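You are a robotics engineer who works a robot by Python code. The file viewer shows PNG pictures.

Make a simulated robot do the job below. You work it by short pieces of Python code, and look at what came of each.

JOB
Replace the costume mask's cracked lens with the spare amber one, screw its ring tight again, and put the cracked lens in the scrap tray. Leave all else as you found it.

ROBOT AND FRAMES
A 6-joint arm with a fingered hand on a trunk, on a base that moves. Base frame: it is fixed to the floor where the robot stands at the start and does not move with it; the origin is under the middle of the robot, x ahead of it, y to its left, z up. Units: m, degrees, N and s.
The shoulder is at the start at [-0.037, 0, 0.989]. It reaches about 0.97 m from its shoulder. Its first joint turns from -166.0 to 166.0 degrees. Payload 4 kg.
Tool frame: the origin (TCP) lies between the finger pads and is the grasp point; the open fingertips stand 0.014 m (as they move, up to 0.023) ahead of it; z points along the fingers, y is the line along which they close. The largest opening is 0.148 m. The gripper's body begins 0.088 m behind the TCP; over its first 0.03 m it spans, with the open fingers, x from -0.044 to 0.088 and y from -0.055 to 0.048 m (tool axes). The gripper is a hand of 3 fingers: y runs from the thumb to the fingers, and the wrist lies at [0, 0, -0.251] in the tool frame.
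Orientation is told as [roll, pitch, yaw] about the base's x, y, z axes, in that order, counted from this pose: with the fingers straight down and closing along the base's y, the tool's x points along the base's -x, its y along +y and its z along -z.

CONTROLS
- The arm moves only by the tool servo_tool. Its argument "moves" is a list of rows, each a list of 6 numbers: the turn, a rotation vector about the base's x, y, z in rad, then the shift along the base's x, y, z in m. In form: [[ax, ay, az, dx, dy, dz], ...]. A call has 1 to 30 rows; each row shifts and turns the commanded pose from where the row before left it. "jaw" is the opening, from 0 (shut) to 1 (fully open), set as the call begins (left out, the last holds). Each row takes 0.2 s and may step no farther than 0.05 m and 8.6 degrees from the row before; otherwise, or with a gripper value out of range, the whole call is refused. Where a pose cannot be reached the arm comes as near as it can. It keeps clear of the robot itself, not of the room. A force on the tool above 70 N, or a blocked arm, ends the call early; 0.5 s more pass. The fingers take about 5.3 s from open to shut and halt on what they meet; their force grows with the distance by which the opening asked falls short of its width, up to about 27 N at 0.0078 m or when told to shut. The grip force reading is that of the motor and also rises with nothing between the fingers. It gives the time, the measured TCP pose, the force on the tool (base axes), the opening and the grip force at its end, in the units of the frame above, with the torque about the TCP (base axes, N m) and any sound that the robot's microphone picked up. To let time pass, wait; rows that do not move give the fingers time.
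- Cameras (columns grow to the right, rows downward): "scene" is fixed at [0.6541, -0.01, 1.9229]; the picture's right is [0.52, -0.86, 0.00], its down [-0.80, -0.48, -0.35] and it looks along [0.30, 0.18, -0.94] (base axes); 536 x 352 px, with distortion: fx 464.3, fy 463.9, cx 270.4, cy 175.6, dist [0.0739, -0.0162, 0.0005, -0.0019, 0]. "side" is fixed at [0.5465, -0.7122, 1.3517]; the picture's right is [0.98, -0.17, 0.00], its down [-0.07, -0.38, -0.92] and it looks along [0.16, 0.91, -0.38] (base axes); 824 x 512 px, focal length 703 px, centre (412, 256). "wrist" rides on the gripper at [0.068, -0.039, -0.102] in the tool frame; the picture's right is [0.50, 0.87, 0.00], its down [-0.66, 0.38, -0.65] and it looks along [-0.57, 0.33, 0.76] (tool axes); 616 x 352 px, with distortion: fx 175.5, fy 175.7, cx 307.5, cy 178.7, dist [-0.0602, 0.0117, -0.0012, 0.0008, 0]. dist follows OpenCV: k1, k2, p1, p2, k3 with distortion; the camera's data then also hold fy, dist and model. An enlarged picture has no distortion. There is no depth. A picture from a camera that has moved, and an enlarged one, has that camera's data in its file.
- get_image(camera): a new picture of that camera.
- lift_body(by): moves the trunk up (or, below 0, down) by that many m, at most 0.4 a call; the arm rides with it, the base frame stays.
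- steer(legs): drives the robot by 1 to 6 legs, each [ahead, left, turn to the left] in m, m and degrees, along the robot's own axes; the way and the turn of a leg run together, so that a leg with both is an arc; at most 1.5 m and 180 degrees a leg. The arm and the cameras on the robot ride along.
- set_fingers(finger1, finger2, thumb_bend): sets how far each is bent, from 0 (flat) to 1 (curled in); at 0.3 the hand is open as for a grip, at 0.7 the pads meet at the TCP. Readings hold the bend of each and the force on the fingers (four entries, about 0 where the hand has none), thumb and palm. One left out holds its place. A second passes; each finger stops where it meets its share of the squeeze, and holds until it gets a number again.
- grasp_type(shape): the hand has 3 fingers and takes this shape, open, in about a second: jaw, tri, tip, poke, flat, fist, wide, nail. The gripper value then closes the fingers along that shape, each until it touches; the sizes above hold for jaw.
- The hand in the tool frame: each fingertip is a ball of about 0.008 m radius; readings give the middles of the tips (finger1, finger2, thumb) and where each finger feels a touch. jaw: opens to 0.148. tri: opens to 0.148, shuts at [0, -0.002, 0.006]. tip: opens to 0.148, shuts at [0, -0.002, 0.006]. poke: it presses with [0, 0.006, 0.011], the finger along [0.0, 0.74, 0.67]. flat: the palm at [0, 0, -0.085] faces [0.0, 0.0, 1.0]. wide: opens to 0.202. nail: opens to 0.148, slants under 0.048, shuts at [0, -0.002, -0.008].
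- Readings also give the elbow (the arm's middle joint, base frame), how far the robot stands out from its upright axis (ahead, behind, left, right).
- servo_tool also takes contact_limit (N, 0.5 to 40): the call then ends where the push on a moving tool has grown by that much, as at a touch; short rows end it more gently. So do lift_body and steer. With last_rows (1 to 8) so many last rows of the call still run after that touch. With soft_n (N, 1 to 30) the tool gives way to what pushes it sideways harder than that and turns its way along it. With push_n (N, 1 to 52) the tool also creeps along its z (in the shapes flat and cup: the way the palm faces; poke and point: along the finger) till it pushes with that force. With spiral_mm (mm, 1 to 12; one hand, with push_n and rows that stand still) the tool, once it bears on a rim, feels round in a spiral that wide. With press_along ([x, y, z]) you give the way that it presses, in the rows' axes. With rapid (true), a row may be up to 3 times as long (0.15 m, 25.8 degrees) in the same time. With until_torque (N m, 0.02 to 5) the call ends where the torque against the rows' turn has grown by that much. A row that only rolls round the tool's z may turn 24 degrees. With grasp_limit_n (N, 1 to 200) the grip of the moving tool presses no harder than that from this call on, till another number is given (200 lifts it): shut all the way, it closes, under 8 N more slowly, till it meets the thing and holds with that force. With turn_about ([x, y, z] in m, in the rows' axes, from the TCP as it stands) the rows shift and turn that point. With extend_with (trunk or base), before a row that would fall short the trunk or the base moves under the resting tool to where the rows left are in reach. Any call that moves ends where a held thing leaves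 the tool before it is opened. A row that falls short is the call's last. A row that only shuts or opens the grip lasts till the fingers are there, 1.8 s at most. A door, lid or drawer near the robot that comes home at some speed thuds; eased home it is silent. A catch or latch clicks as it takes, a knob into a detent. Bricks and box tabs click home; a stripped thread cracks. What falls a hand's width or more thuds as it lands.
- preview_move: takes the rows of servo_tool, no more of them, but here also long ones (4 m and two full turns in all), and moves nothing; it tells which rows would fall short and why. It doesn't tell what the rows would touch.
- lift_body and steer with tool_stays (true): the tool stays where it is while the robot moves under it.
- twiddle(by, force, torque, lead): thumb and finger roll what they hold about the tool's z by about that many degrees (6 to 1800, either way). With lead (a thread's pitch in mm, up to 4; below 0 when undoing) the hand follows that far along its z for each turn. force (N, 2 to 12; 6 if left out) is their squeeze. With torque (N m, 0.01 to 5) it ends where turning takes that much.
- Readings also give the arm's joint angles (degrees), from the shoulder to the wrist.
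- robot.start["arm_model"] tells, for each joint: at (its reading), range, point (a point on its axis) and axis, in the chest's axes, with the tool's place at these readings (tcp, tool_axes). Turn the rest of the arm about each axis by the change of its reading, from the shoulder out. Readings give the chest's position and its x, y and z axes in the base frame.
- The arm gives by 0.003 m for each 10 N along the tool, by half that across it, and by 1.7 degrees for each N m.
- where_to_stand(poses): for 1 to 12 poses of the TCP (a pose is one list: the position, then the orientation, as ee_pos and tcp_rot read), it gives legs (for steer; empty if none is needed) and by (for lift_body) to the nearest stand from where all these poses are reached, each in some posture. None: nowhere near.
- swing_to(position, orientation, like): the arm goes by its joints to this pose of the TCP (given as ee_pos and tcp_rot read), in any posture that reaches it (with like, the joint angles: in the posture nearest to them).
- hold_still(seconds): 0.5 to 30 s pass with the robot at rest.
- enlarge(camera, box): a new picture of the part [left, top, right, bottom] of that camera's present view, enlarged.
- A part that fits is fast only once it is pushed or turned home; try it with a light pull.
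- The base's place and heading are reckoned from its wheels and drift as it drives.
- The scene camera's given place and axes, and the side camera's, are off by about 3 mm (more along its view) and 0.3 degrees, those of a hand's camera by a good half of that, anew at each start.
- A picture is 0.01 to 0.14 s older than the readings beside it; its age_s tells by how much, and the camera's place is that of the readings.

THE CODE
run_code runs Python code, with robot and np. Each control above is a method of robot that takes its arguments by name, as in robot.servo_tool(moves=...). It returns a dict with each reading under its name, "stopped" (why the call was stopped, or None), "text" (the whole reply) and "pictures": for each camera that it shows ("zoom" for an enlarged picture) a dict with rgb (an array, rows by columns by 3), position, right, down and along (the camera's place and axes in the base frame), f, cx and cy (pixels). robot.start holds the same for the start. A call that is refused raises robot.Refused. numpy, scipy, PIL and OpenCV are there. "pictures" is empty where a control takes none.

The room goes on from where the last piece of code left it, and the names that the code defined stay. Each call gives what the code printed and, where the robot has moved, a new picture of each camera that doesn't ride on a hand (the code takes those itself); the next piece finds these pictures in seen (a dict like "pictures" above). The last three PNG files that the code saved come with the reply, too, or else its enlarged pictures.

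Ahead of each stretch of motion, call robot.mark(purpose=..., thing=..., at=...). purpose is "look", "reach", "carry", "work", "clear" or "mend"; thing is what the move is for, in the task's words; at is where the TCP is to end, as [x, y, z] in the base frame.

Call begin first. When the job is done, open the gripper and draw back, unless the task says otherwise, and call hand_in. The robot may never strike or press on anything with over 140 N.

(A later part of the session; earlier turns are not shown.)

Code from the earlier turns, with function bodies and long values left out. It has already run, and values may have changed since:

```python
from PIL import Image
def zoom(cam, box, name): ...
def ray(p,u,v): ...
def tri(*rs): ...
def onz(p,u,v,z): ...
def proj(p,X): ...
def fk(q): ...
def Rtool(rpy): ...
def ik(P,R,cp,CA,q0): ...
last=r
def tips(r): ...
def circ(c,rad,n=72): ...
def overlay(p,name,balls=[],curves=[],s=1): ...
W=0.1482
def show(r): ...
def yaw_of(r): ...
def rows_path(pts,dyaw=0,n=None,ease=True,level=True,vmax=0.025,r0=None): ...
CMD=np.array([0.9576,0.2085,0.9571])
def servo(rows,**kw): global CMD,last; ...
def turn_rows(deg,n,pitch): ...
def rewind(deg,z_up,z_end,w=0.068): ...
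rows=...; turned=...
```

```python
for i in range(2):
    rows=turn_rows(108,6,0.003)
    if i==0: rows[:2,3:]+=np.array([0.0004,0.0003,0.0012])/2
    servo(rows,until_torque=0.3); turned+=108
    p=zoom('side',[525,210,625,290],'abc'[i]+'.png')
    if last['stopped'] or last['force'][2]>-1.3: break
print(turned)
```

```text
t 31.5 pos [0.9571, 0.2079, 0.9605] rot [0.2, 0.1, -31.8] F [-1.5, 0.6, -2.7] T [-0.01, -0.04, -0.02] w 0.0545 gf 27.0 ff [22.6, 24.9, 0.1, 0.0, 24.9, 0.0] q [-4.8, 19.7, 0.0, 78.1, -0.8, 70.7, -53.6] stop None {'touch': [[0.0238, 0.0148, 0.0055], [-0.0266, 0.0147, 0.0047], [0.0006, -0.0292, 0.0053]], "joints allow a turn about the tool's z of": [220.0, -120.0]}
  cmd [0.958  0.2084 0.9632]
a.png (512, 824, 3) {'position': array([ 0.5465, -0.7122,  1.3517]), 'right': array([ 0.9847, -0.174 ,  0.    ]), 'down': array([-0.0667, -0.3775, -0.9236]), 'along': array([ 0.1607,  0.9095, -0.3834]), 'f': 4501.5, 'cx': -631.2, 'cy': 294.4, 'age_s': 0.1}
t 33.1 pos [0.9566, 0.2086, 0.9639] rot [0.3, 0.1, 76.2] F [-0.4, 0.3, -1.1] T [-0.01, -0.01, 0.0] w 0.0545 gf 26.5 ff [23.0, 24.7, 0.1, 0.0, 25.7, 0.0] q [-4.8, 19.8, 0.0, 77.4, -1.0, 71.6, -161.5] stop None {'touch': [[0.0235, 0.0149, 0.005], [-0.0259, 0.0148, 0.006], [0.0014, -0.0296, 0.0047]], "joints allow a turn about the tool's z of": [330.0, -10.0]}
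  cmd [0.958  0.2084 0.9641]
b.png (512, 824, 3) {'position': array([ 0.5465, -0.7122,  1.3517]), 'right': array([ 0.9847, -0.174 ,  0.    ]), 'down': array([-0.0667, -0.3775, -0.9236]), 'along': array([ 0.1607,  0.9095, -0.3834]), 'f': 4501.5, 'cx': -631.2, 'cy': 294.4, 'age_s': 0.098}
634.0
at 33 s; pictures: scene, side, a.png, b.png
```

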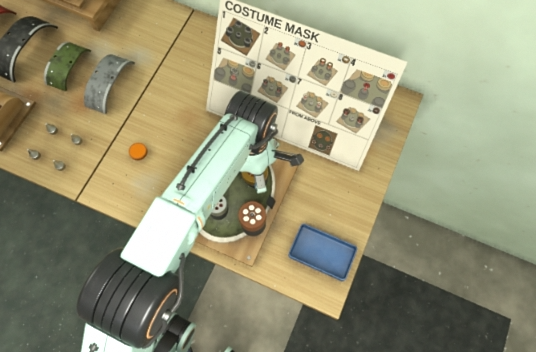

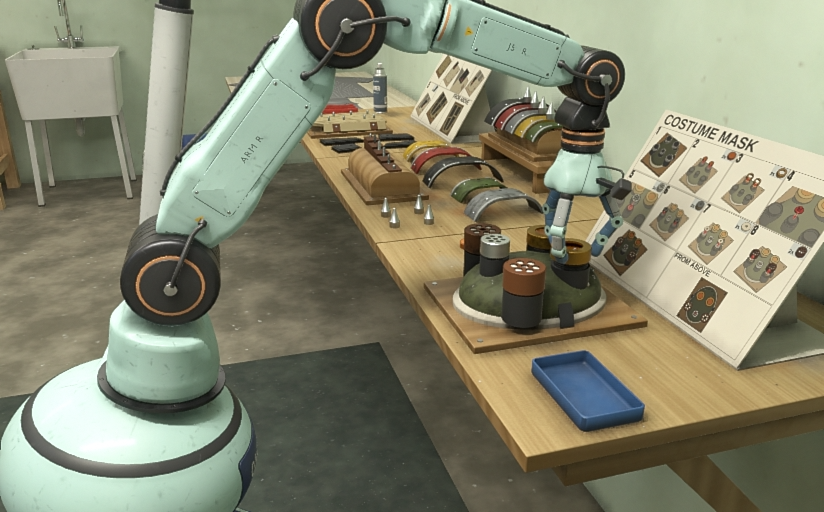

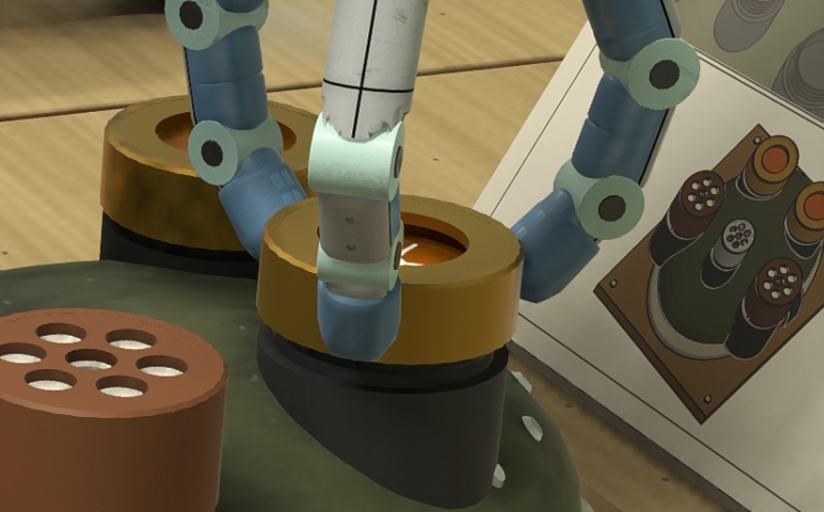

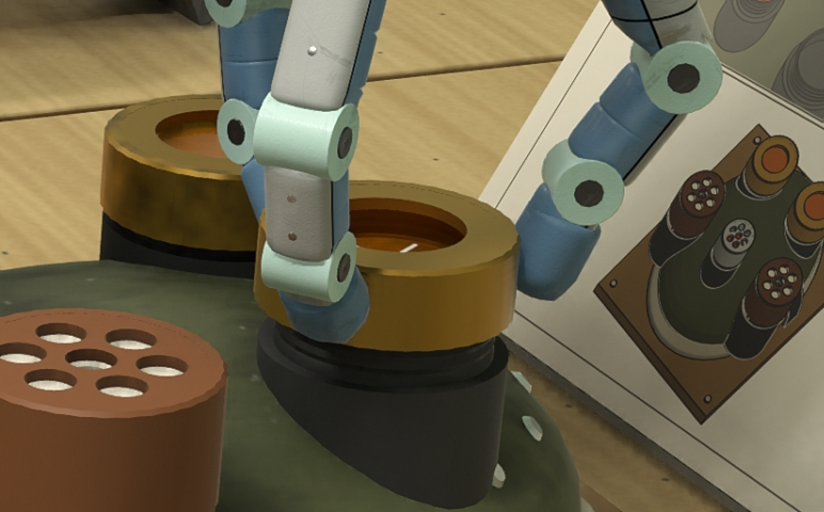

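```python
PARK=np.array([1.015,0.06])
robot.mark(purpose="carry",thing="ring",at=[*PARK,0.868])
rows=np.zeros((5,6)); rows[:,5]=0.0035; rows[0,3]=0.0005
servo(rows,contact_limit=5)
if not last['stopped']:
    servo(rows_path([[0.958,0.208,1.0],[*PARK,1.0],[*PARK,0.878]],dyaw=55-yaw_of(last),vmax=0.03))
p=zoom('side',[525,210,625,290],'a.png'); po1=p
p=zoom('scene',[226,147,286,197],'b.png'); po2=p
p=zoom('side',[600,270,740,380],'c.png'); pk=p
```

```text
t 34.5 pos [0.9585, 0.2089, 0.981] rot [0.3, -0.1, 76.0] F [-0.2, 0.1, -0.8] T [0.0, -0.01, -0.02] w 0.0545 gf 27.0 ff [23.0, 24.6, 0.0, 0.0, 25.6, 0.1] q [-4.9, 19.4, 0.0, 75.2, -1.0, 74.1, -161.1] stop None {'touch': [[0.024, 0.0156, 0.0053], [-0.0262, 0.016, 0.0055], [0.0005, -0.0293, 0.0045]], "joints allow a turn about the tool's z of": [330.0, -10.0]}
  cmd [0.9585 0.2084 0.9816]
t 38.0 pos [1.0151, 0.0589, 0.8756] rot [-0.3, 0.4, 55.3] F [-0.6, 0.7, -0.1] T [-0.05, -0.01, -0.01] w 0.0545 gf 27.1 ff [22.9, 24.6, 0.0, 0.0, 25.4, 0.0] q [10.2, 34.8, 0.0, 65.8, 1.8, 67.9, -156.1] stop None {'touch': [[0.0238, 0.0154, 0.0062], [-0.0264, 0.0133, 0.0055], [0.0011, -0.0291, 0.0042]], "joints allow a turn about the tool's z of": [320.0, -10.0]}
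  cmd [1.015  0.0595 0.8786]
a.png (512, 824, 3) {'position': array([ 0.5465, -0.7122,  1.3517]), 'right': array([ 0.9847, -0.174 ,  0.    ]), 'down': array([-0.0667, -0.3775, -0.9236]), 'along': array([ 0.1607,  0.9095, -0.3834]), 'f': 4501.5, 'cx': -631.2, 'cy': 294.4, 'age_s': 0.108}
b.png (351, 536, 3) {'position': array([ 0.6541, -0.01  ,  1.9229]), 'right': array([ 0.517, -0.856,  0.   ]), 'down': array([-0.8031, -0.485 , -0.3462]), 'along': array([ 0.2963,  0.1789, -0.9382]), 'f': 3258.4, 'cx': 368.8, 'cy': 200.6, 'age_s': 0.092}
c.png (512, 824, 3) {'position': array([ 0.5465, -0.7122,  1.3517]), 'right': array([ 0.9847, -0.174 ,  0.    ]), 'down': array([-0.0667, -0.3775, -0.9236]), 'along': array([ 0.1607,  0.9095, -0.3834]), 'f': 3273.8, 'cx': -788.9, 'cy': -65.2, 'age_s': 0.108}
at 38 s; pictures: scene, side, a.png, b.png, c.png
```

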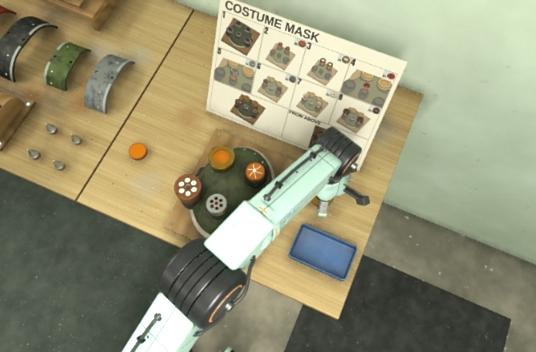

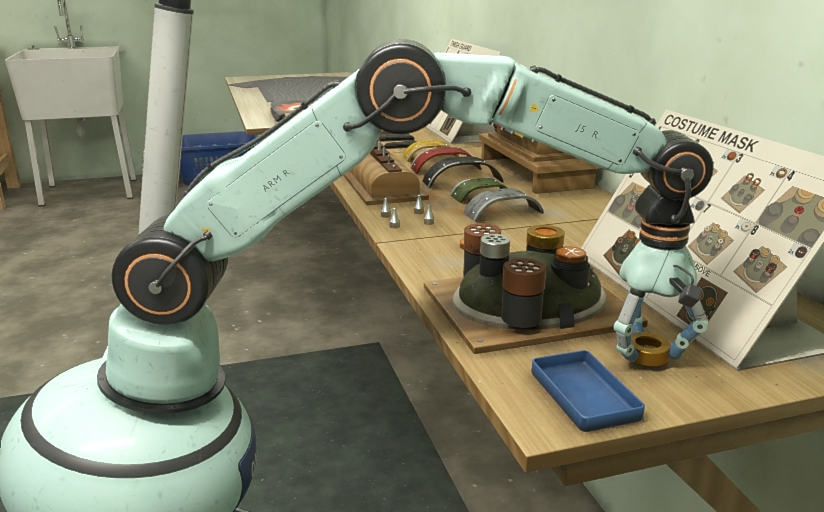

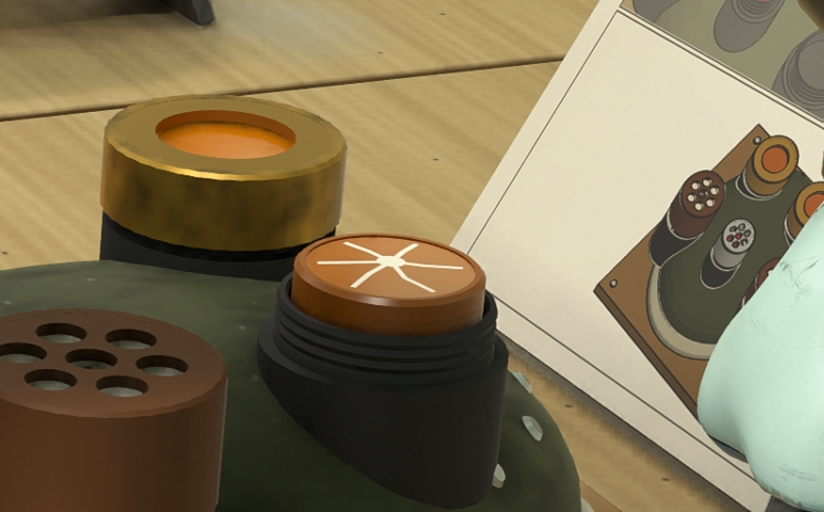

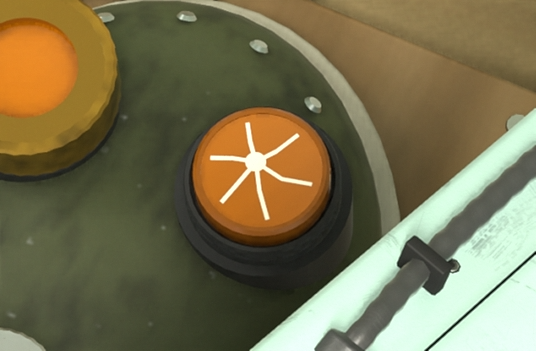

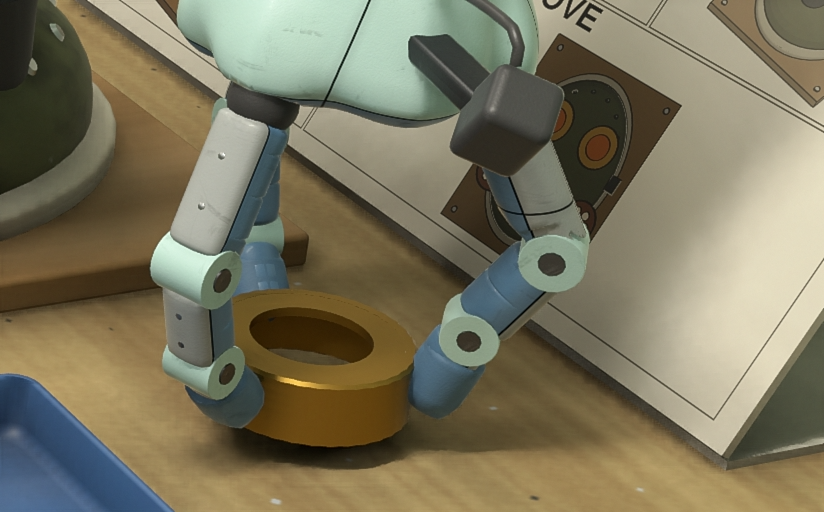

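```python
rows=np.zeros((8,6)); rows[:,5]=-0.0015
servo(rows,contact_limit=2.5); print(last['stopped'])
park_pose=last
p=zoom('side',[600,270,740,380],'c.png')
pw_park=zoom('wrist',[208,90,408,230],'b.png')
```

```text
t 39.8 pos [1.0144, 0.0588, 0.8667] rot [-0.3, 0.3, 55.3] F [0.1, -0.6, 1.3] T [0.05, 0.04, -0.02] w 0.0545 gf 27.3 ff [23.2, 25.0, 0.0, 0.0, 26.3, 0.1] q [10.2, 35.2, 0.0, 66.7, 1.8, 66.6, -156.2] stop None {'touch': [[0.0239, 0.0151, 0.0049], [-0.0259, 0.014, 0.0049], [0.0008, -0.0287, 0.0054]], "joints allow a turn about the tool's z of": [320.0, -10.0]}
  cmd [1.015  0.0595 0.8666]
None
c.png (512, 824, 3) {'position': array([ 0.5465, -0.7122,  1.3517]), 'right': array([ 0.9847, -0.174 ,  0.    ]), 'down': array([-0.0667, -0.3775, -0.9236]), 'along': array([ 0.1607,  0.9095, -0.3834]), 'f': 3273.8, 'cx': -788.9, 'cy': -65.2, 'age_s': 0.105}
b.png (353, 616, 3) {'position': array([ 1.0099, -0.0186,  0.9696]), 'right': array([-0.9965,  0.0834, -0.0015]), 'down': array([0.0624, 0.7573, 0.6501]), 'along': array([ 0.0554,  0.6478, -0.7598]), 'f': 430.0, 'cx': 307.0, 'cy': 223.8, 'age_s': 0.104}
at 40 s; pictures: scene, side, c.png, b.png
```

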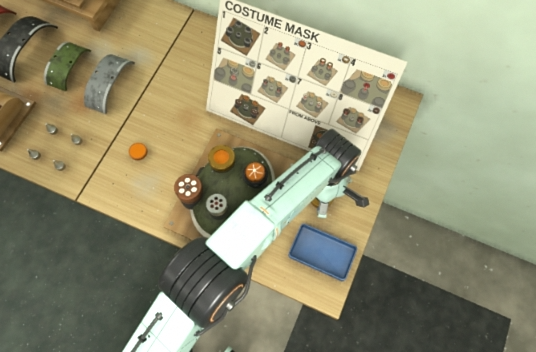

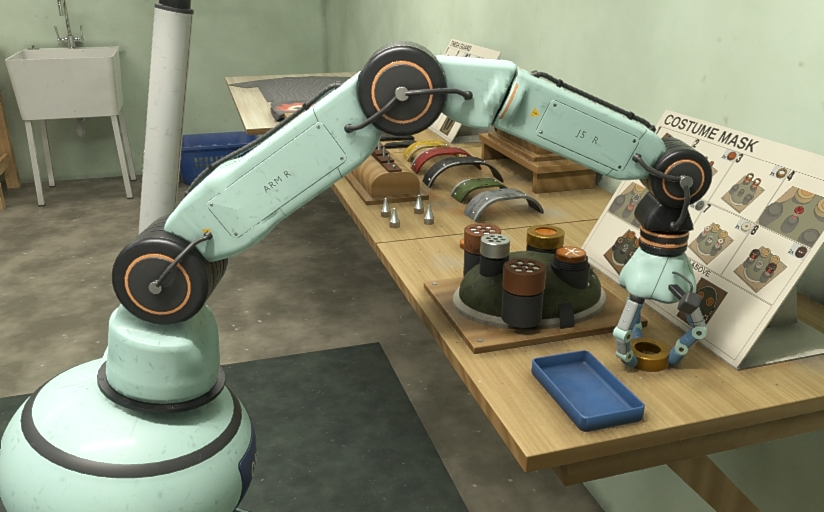

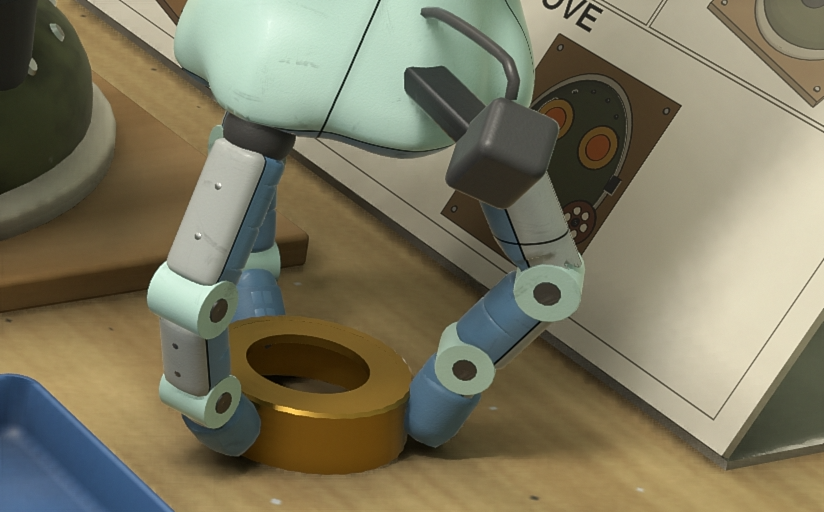

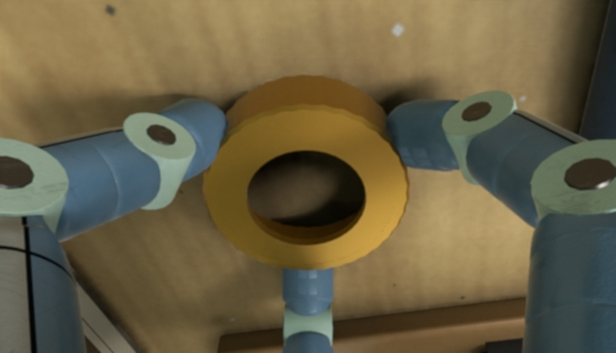

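```python
p=zoom('side',[546,238,596,274],'a.png'); po3=p
im=(255*(p['rgb']/255.)**0.6).astype(np.uint8); Image.fromarray(im).save('a.png')
p=zoom('scene',[238,158,274,190],'b.png'); po4=p
im=(255*(p['rgb']/255.)**0.6).astype(np.uint8); Image.fromarray(im).resize((1072,702),Image.LANCZOS).save('b.png')
print(tri(ray(po1,390,266),ray(po2,261,171.5)))
```

```text
a.png (512, 824, 3) {'position': array([ 0.5465, -0.7122,  1.3517]), 'right': array([ 0.9847, -0.174 ,  0.    ]), 'down': array([-0.0667, -0.3775, -0.9236]), 'along': array([ 0.1607,  0.9095, -0.3834]), 'f': 10003.3, 'cx': -1849.3, 'cy': 256.0, 'age_s': 0.105}
b.png (351, 536, 3) {'position': array([ 0.6541, -0.01  ,  1.9229]), 'right': array([ 0.517, -0.856,  0.   ]), 'down': array([-0.8031, -0.485 , -0.3462]), 'along': array([ 0.2963,  0.1789, -0.9382]), 'f': 5099.3, 'cx': 425.8, 'cy': 192.9, 'age_s': 0.089}
(array([0.9519, 0.2093, 0.9528]), [0.000710288896499099, 0.0007102888964990233])
at 40 s; pictures: a.png, b.png
```

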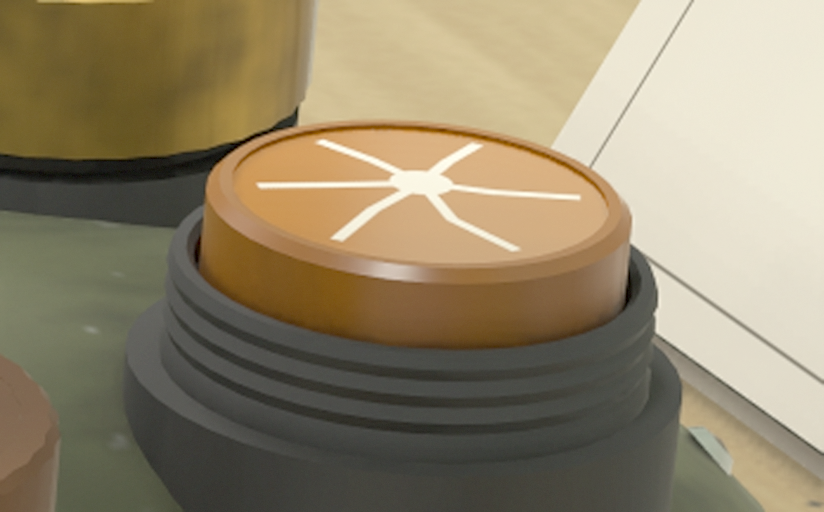

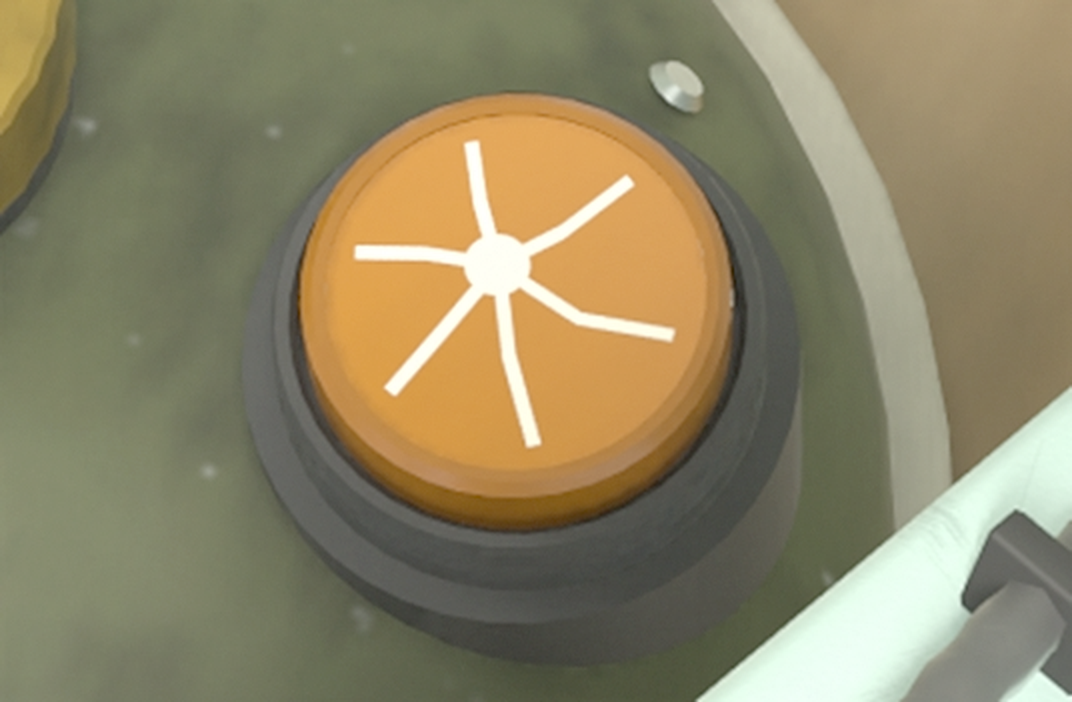

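```python
def path(pts,dyaw=0,pre=0,**kw):
    r0=dict(last); r0['ee_pos']=(0.5*CMD+0.5*np.array(last['ee_pos'])).tolist()
    rows=rows_path(pts,dyaw=dyaw,r0=r0,level=False,**kw)
    return np.vstack([np.zeros((pre,6)),rows])
def go(pts,yaw=None,pre=0,n=None,vmax=0.03,**kw):
    global CMD
    rows=path(pts,dyaw=0 if yaw is None else yaw-yaw_of(last),pre=pre,n=n,vmax=vmax)
    CMD=0.5*CMD+0.5*np.array(last['ee_pos'])
    return servo(rows,**kw)
PORT=np.array([0.958,0.2082])
robot.mark(purpose="clear",thing="ring",at=[*PARK,0.9])
servo(np.zeros((2,6)),jaw=0.069/W)
pw_park2=robot.enlarge(camera='wrist',box=[208,90,408,230])['pictures']['zoom']; park_pose2=last
robot.mark(purpose="reach",thing="cracked lens",at=[*PORT,0.958])
go([[1.0145,0.059,0.995],[*PORT,0.995],[*PORT,0.968]],yaw=15)
p=zoom('side',[525,210,625,290],'a.png')
p=zoom('wrist',[208,90,408,230],'c.png'); overlay(p,'c.png',tips(last),[circ([*PORT,0.9535],0.022)],s=2)
```

```text
t 40.9 pos [1.0132, 0.0601, 0.8657] rot [-0.3, 0.4, 55.3] F [-0.3, 0.2, -0.2] T [-0.01, 0.0, -0.01] w 0.0689 gf 0.0 ff [0.0, 0.1, 0.0, 0.0, 0.0, 0.1] q [10.1, 35.2, 0.0, 66.7, 1.8, 66.5, -156.2] stop None {'mean force': [-0.09, -0.21, 1.04], "joints allow a turn about the tool's z of": [320.0, -10.0]}
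  cmd [1.015  0.0595 0.8666]
t 44.4 pos [0.9604, 0.2074, 0.9673] rot [-0.4, 0.2, 14.9] F [0.7, -0.3, 0.0] T [-0.01, 0.01, 0.03] w 0.0685 gf 0.1 ff [0.0, 0.1, 0.0, 0.0, 0.1, 0.0] q [-4.9, 20.0, 0.0, 76.5, -1.5, 72.1, -99.9] stop None {"joints allow a turn about the tool's z of": [270.0, -70.0]}
  cmd [0.958  0.2082 0.968 ]
a.png (512, 824, 3) {'position': array([ 0.5465, -0.7122,  1.3517]), 'right': array([ 0.9847, -0.174 ,  0.    ]), 'down': array([-0.0667, -0.3775, -0.9236]), 'along': array([ 0.1607,  0.9095, -0.3834]), 'f': 4501.5, 'cx': -631.2, 'cy': 294.4, 'age_s': 0.099}
c.png (353, 616, 3) {'position': array([0.9056, 0.1522, 1.0705]), 'right': array([-0.7057,  0.7085, -0.0064]), 'down': array([0.5359, 0.5397, 0.6493]), 'along': array([ 0.4634,  0.4548, -0.7605]), 'f': 430.0, 'cx': 307.0, 'cy': 223.8, 'age_s': 0.097}
at 44 s; pictures: scene, side, a.png, c.png
```

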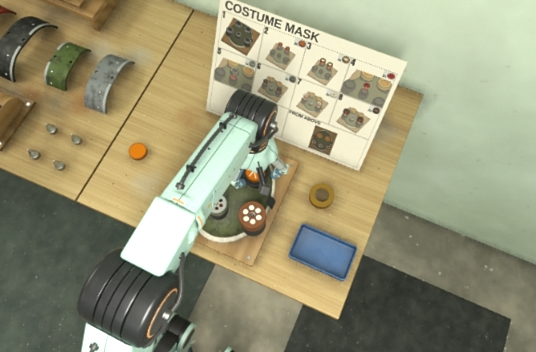

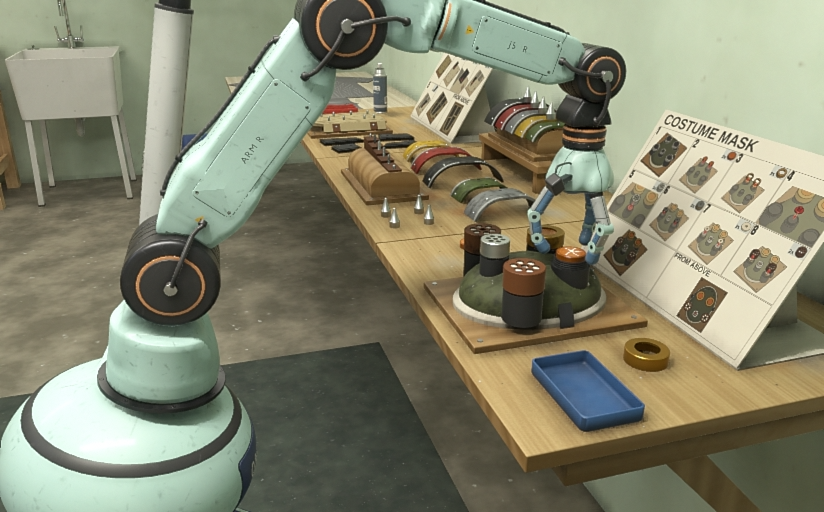

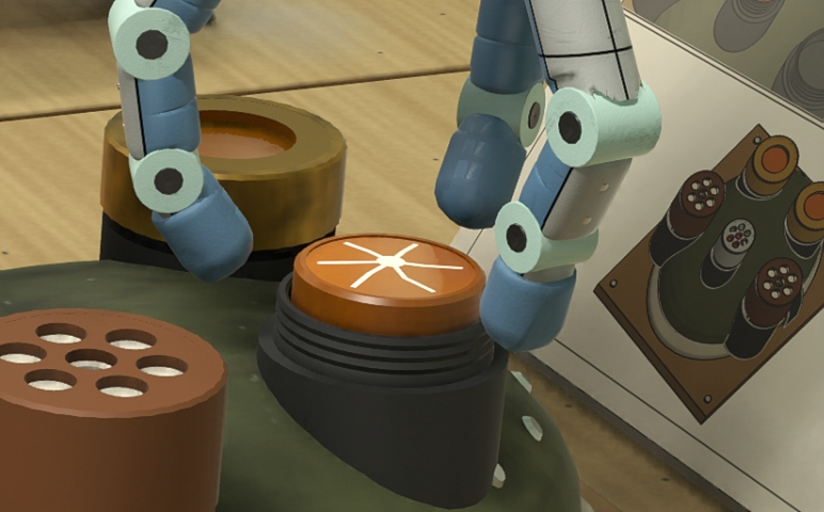

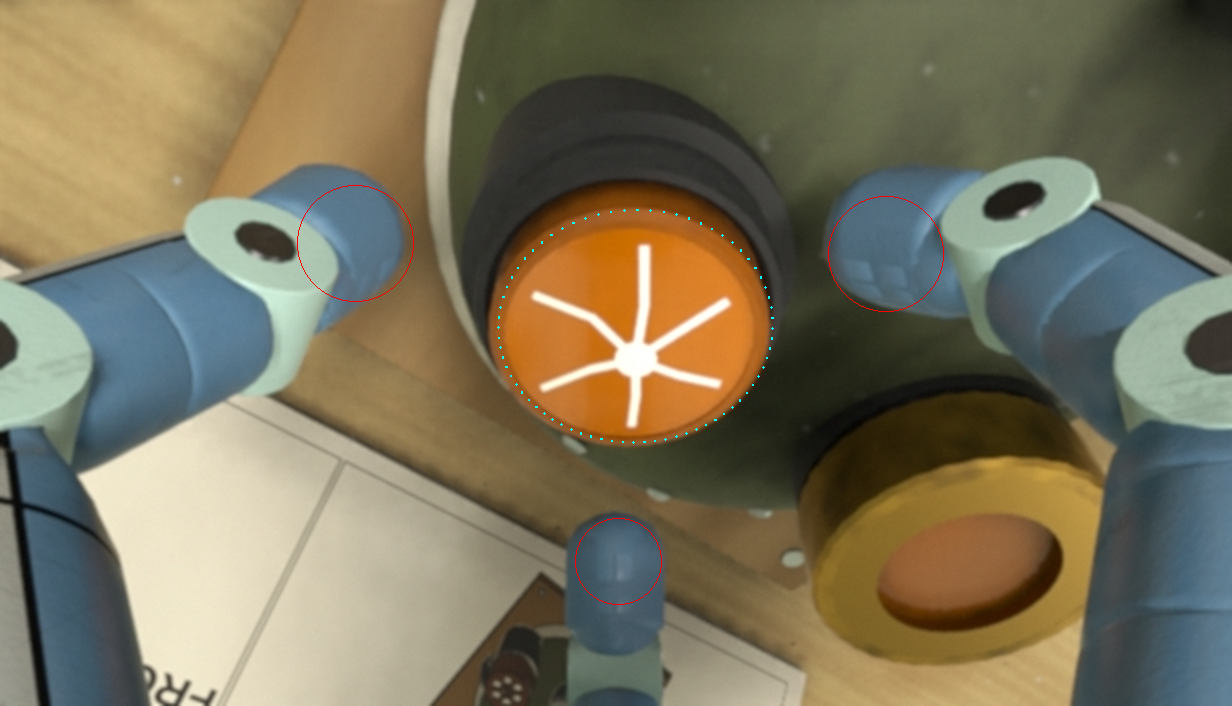

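```python
def step(d,n,rot=(0,0,0),**kw):
    rows=np.zeros((n,6)); rows[:,3:]=np.array(d)/n; rows[:,:3]=np.radians(rot)/n
    return servo(rows,**kw)
step([-0.0024,0.0011,-0.009],4,rot=(0.3,-0.2,0),jaw=0.054/W,contact_limit=4); print(last['fingertips'])
p=zoom('side',[535,228,610,280],'a.png')
p=zoom('wrist',[228,100,388,210],'c.png'); overlay(p,'c.png',tips(last),[circ([*PORT,0.9535],0.022)],s=2)
```

```text
t 45.7 pos [0.9569, 0.2092, 0.9585] rot [0.1, -0.2, 15.0] F [-0.5, 1.1, 0.6] T [-0.01, 0.03, 0.01] w 0.0525 gf 0.0 ff [0.0, 0.0, 0.1, 0.1, 0.1, 0.0] q [-4.8, 19.6, 0.0, 78.4, -0.8, 70.3, -100.3] stop None {"joints allow a turn about the tool's z of": [270.0, -70.0]}
  cmd [0.9556 0.2093 0.959 ]
[[0.0301, 0.0172, 0.0062], [-0.0296, 0.0174, 0.0064], [0.0, -0.0353, 0.0054]]
a.png (512, 824, 3) {'position': array([ 0.5465, -0.7122,  1.3517]), 'right': array([ 0.9847, -0.174 ,  0.    ]), 'down': array([-0.0667, -0.3775, -0.9236]), 'along': array([ 0.1607,  0.9095, -0.3834]), 'f': 6925.3, 'cx': -1168.3, 'cy': 275.7, 'age_s': 0.097}
c.png (353, 616, 3) {'position': array([0.9032, 0.1541, 1.0616]), 'right': array([-0.7065,  0.7077,  0.0016]), 'down': array([0.5339, 0.5315, 0.6575]), 'along': array([ 0.4646,  0.4654, -0.7534]), 'f': 551.8, 'cx': 306.6, 'cy': 252.8, 'age_s': 0.095}
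at 46 s; pictures: scene, side, a.png, c.png
```

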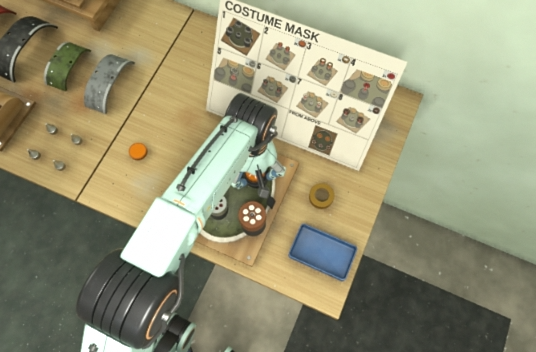

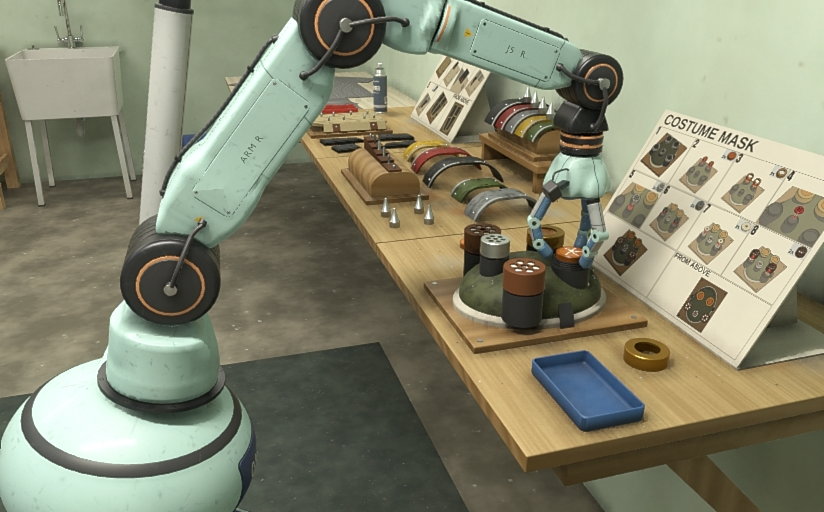

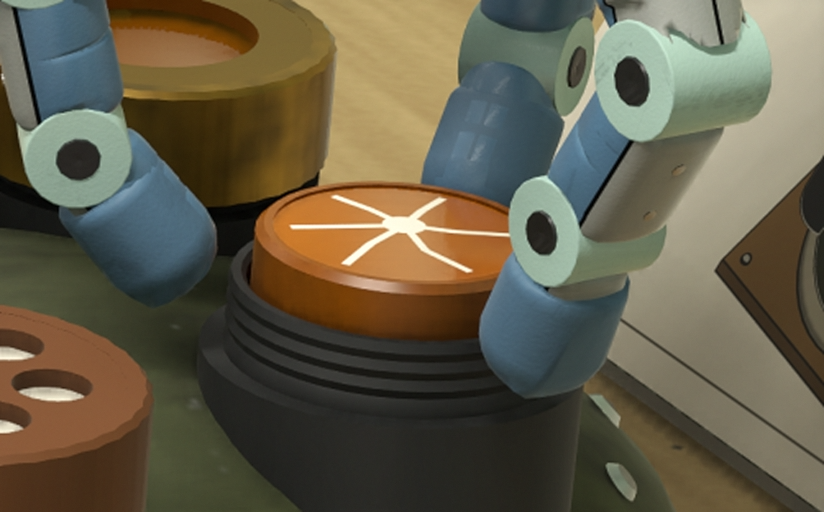

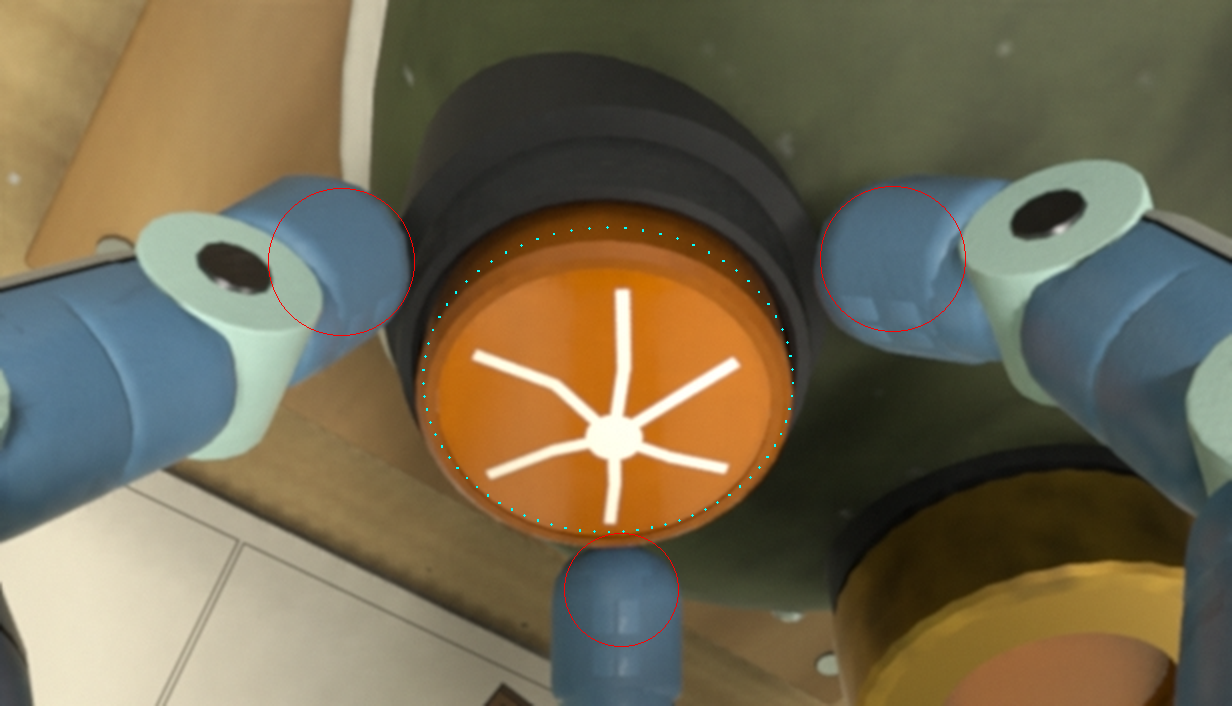

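```python
rows=np.zeros((6,6)); rows[0,3:]=[0.0013,0.0,-0.0004]
servo(rows,jaw=0.03/W,grasp_limit_n=10); print(last['fingertips'])
p=zoom('side',[535,228,610,280],'a.png')
p=zoom('wrist',[228,100,388,210],'c.png'); pw_lens=p; lens_pose=last
```

```text
t 47.1 pos [0.9574, 0.2097, 0.9596] rot [0.2, -0.3, 15.0] F [0.0, 0.7, 2.2] T [0.04, 0.01, 0.03] w 0.0427 gf 10.1 ff [8.3, 9.7, 0.0, 0.0, 7.6, 0.0] q [-4.7, 19.7, 0.0, 78.2, -0.7, 70.4, -100.5] stop None {'mean force': [0.69, 1.1, 1.84], 'touch': [[0.0187, 0.0108, 0.005], [-0.0188, 0.0105, 0.0072], [-0.0004, -0.0223, 0.0049]], "joints allow a turn about the tool's z of": [270.0, -70.0]}
  cmd [0.9569 0.2093 0.9586]
[[0.0235, 0.0137, 0.0047], [-0.0232, 0.0131, 0.0052], [0.0001, -0.0274, 0.0047]]
a.png (512, 824, 3) {'position': array([ 0.5465, -0.7122,  1.3517]), 'right': array([ 0.9847, -0.174 ,  0.    ]), 'down': array([-0.0667, -0.3775, -0.9236]), 'along': array([ 0.1607,  0.9095, -0.3834]), 'f': 6925.3, 'cx': -1168.3, 'cy': 275.7, 'age_s': 0.112}
c.png (353, 616, 3) {'position': array([0.9032, 0.1529, 1.0625]), 'right': array([-0.7062,  0.7081,  0.0015]), 'down': array([0.533 , 0.5302, 0.6594]), 'along': array([ 0.4661,  0.4664, -0.7518]), 'f': 551.8, 'cx': 306.6, 'cy': 252.8, 'age_s': 0.11}
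at 47 s; pictures: scene, side, a.png, c.png
```

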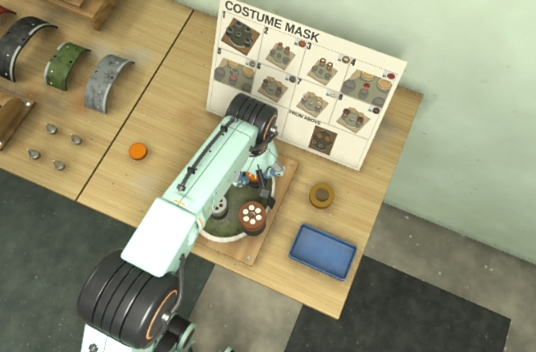

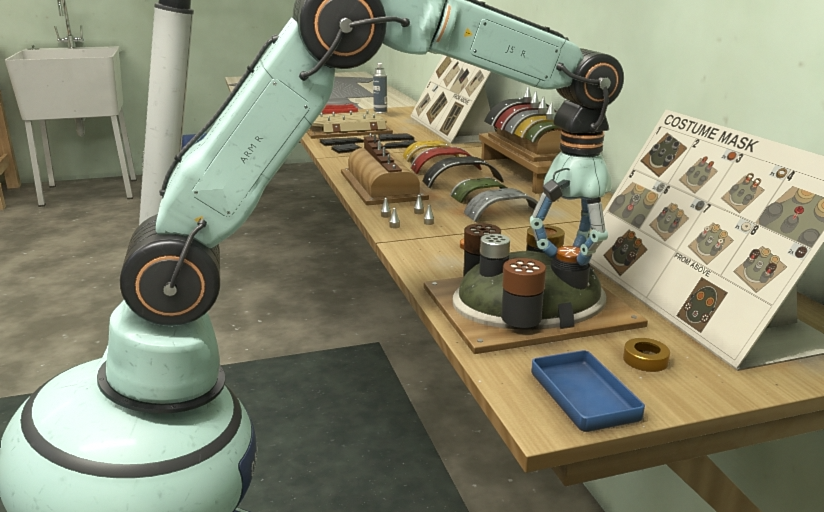

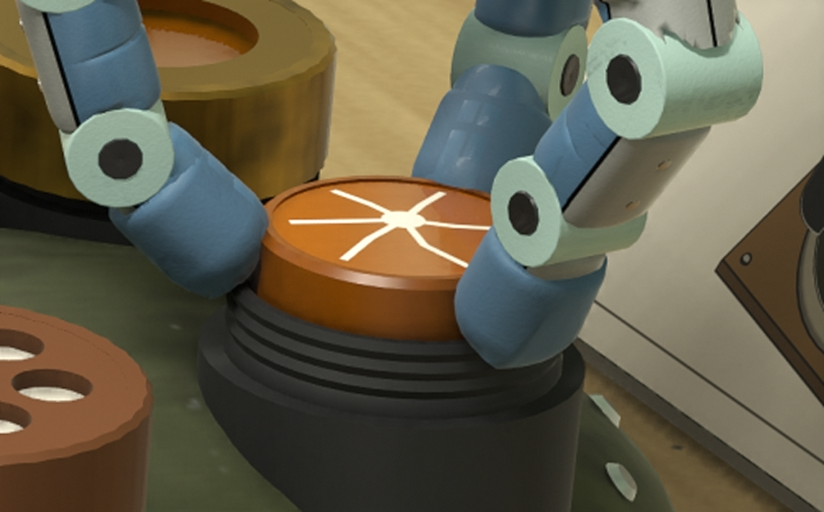

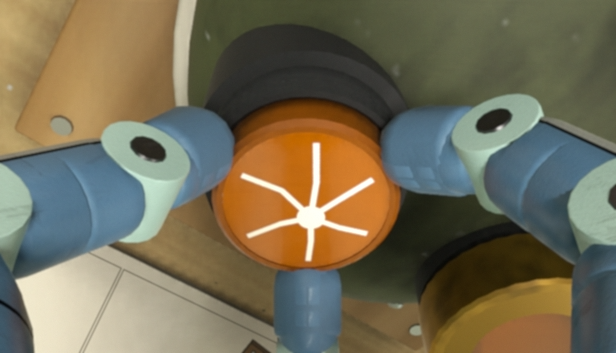

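```python
pa=zoom('scene',[296,170,346,220],'a.png'); pb=zoom('side',[610,325,685,380],'b.png')
robot.mark(purpose="carry",thing="cracked lens",at=[0.892,-0.009,0.872])
step([0,0,0.012],3,contact_limit=5)
if not last['stopped'] and last['width']>0.04 and last['grasp_force']>5:
    go([[0.9574,0.209,1.005],[0.905,0.03,1.0],[0.892,-0.009,0.96],[0.892,-0.009,0.893]],yaw=-23,vmax=0.028)
p=zoom('side',[520,310,660,440],'c.png')
```

```text
a.png (351, 536, 3) {'position': array([ 0.6541, -0.01  ,  1.9229]), 'right': array([ 0.517, -0.856,  0.   ]), 'down': array([-0.8031, -0.485 , -0.3462]), 'along': array([ 0.2963,  0.1789, -0.9382]), 'f': 3258.4, 'cx': -86.7, 'cy': 39.1, 'age_s': 0.096}
b.png (512, 824, 3) {'position': array([ 0.5465, -0.7122,  1.3517]), 'right': array([ 0.9847, -0.174 ,  0.    ]), 'down': array([-0.0667, -0.3775, -0.9236]), 'along': array([ 0.1607,  0.9095, -0.3834]), 'f': 6547.6, 'cx': -1780.3, 'cy': -642.3, 'age_s': 0.112}
t 48.2 pos [0.9576, 0.2087, 0.9716] rot [0.1, -0.2, 15.0] F [-0.2, 0.1, 0.2] T [0.01, -0.02, 0.0] w 0.0428 gf 9.8 ff [8.0, 7.5, 0.0, 0.1, 7.9, 0.1] q [-4.8, 19.4, 0.0, 76.6, -0.8, 72.3, -100.3] stop None {'touch': [[0.0197, 0.0112, 0.0055], [-0.0178, 0.0108, 0.0054], [-0.0003, -0.0221, 0.0057]], "joints allow a turn about the tool's z of": [270.0, -70.0]}
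  cmd [0.9569 0.2093 0.9706]
t 52.2 pos [0.8927, -0.0089, 0.8905] rot [0.0, 0.0, -23.3] F [-0.1, -0.8, 1.0] T [-0.03, 0.04, -0.01] w 0.0428 gf 9.8 ff [8.5, 7.7, 0.1, 0.1, 7.7, 0.0] q [20.8, 18.7, 0.0, 93.1, 4.8, 57.6, -89.9] stop None {'touch': [[0.0194, 0.011, 0.0043], [-0.019, 0.0106, 0.005], [0.0003, -0.0224, 0.0045]], "joints allow a turn about the tool's z of": [260.0, -80.0]}
  cmd [ 0.892 -0.009  0.893]
c.png (512, 824, 3) {'position': array([ 0.5465, -0.7122,  1.3517]), 'right': array([ 0.9847, -0.174 ,  0.    ]), 'down': array([-0.0667, -0.3775, -0.9236]), 'along': array([ 0.1607,  0.9095, -0.3834]), 'f': 2770.1, 'cx': -289.0, 'cy': -212.7, 'age_s': 0.088}
at 52 s; pictures: scene, side, a.png, b.png, c.png
```

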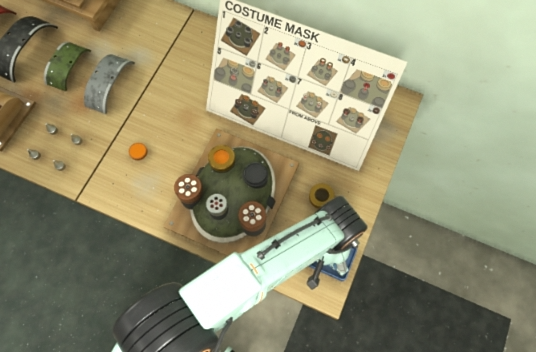

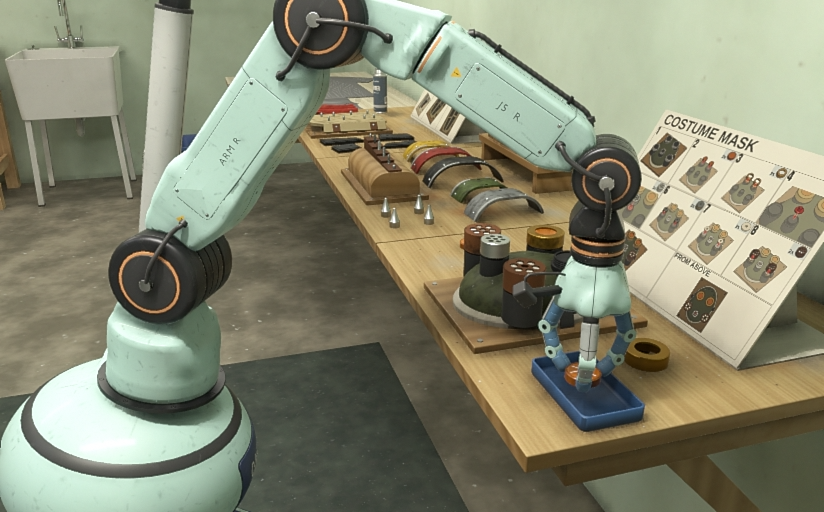

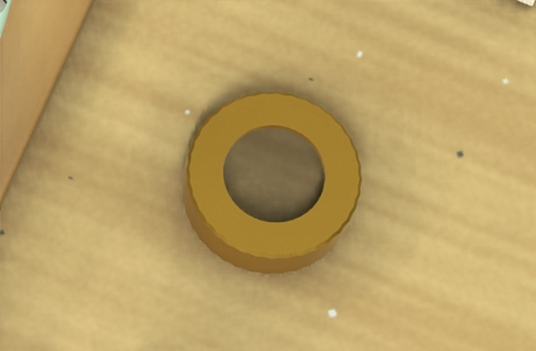

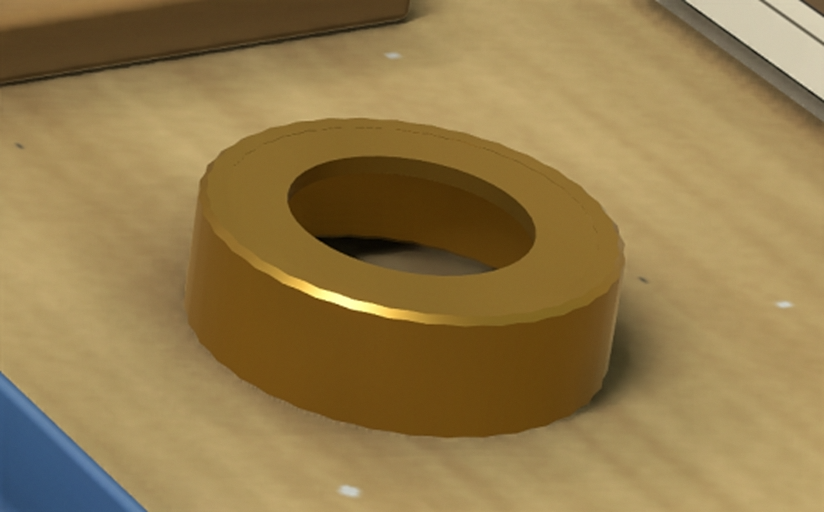

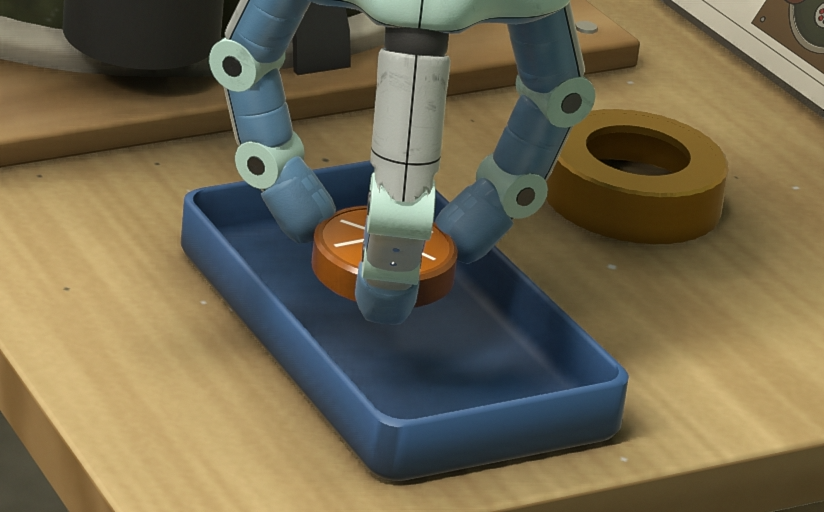

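```python
rp,e=tri(ray(pa,274,174),ray(pb,412,216)); print('ring parked (cam)',rp,e)
print('lens in hand (cam)', onz(p,385,241,0.8905-0.0045-0.001))
pw=zoom('wrist',[170,60,450,260],'a.png')
off=np.array([0.006,-0.001,0.001])
T=np.array([[0.9248,0.0664,0.868],[0.942,-0.0692,0.868],[0.859,-0.0798,0.868],[0.8416,0.0557,0.868]])+off
overlay(pw,'a.png',tips(last),[np.linspace(T[i],T[(i+1)%4],30) for i in range(4)],s=2)
p=zoom('scene',[238,158,274,190],'b.png'); po5=p
im=(255*(p['rgb']/255.)**0.55).astype(np.uint8); Image.fromarray(im).resize((1072,702),Image.LANCZOS).save('b.png')
```

```text
ring parked (cam) [1.0103 0.0609 0.8652] [0.0005851524671947532, 0.0005851524671946014]
lens in hand (cam) [ 0.8864 -0.0092  0.885 ]
a.png (353, 616, 3) {'position': array([ 0.8159, -0.0183,  0.9941]), 'right': array([-0.1149,  0.9933, -0.0011]), 'down': array([0.7527, 0.0877, 0.6525]), 'along': array([ 0.6482,  0.0741, -0.7578]), 'f': 293.9, 'cx': 304.0, 'cy': 209.6, 'age_s': 0.087}
b.png (351, 536, 3) {'position': array([ 0.6541, -0.01  ,  1.9229]), 'right': array([ 0.517, -0.856,  0.   ]), 'down': array([-0.8031, -0.485 , -0.3462]), 'along': array([ 0.2963,  0.1789, -0.9382]), 'f': 5099.3, 'cx': 425.8, 'cy': 192.9, 'age_s': 0.105}
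at 52 s; pictures: a.png, b.png
```

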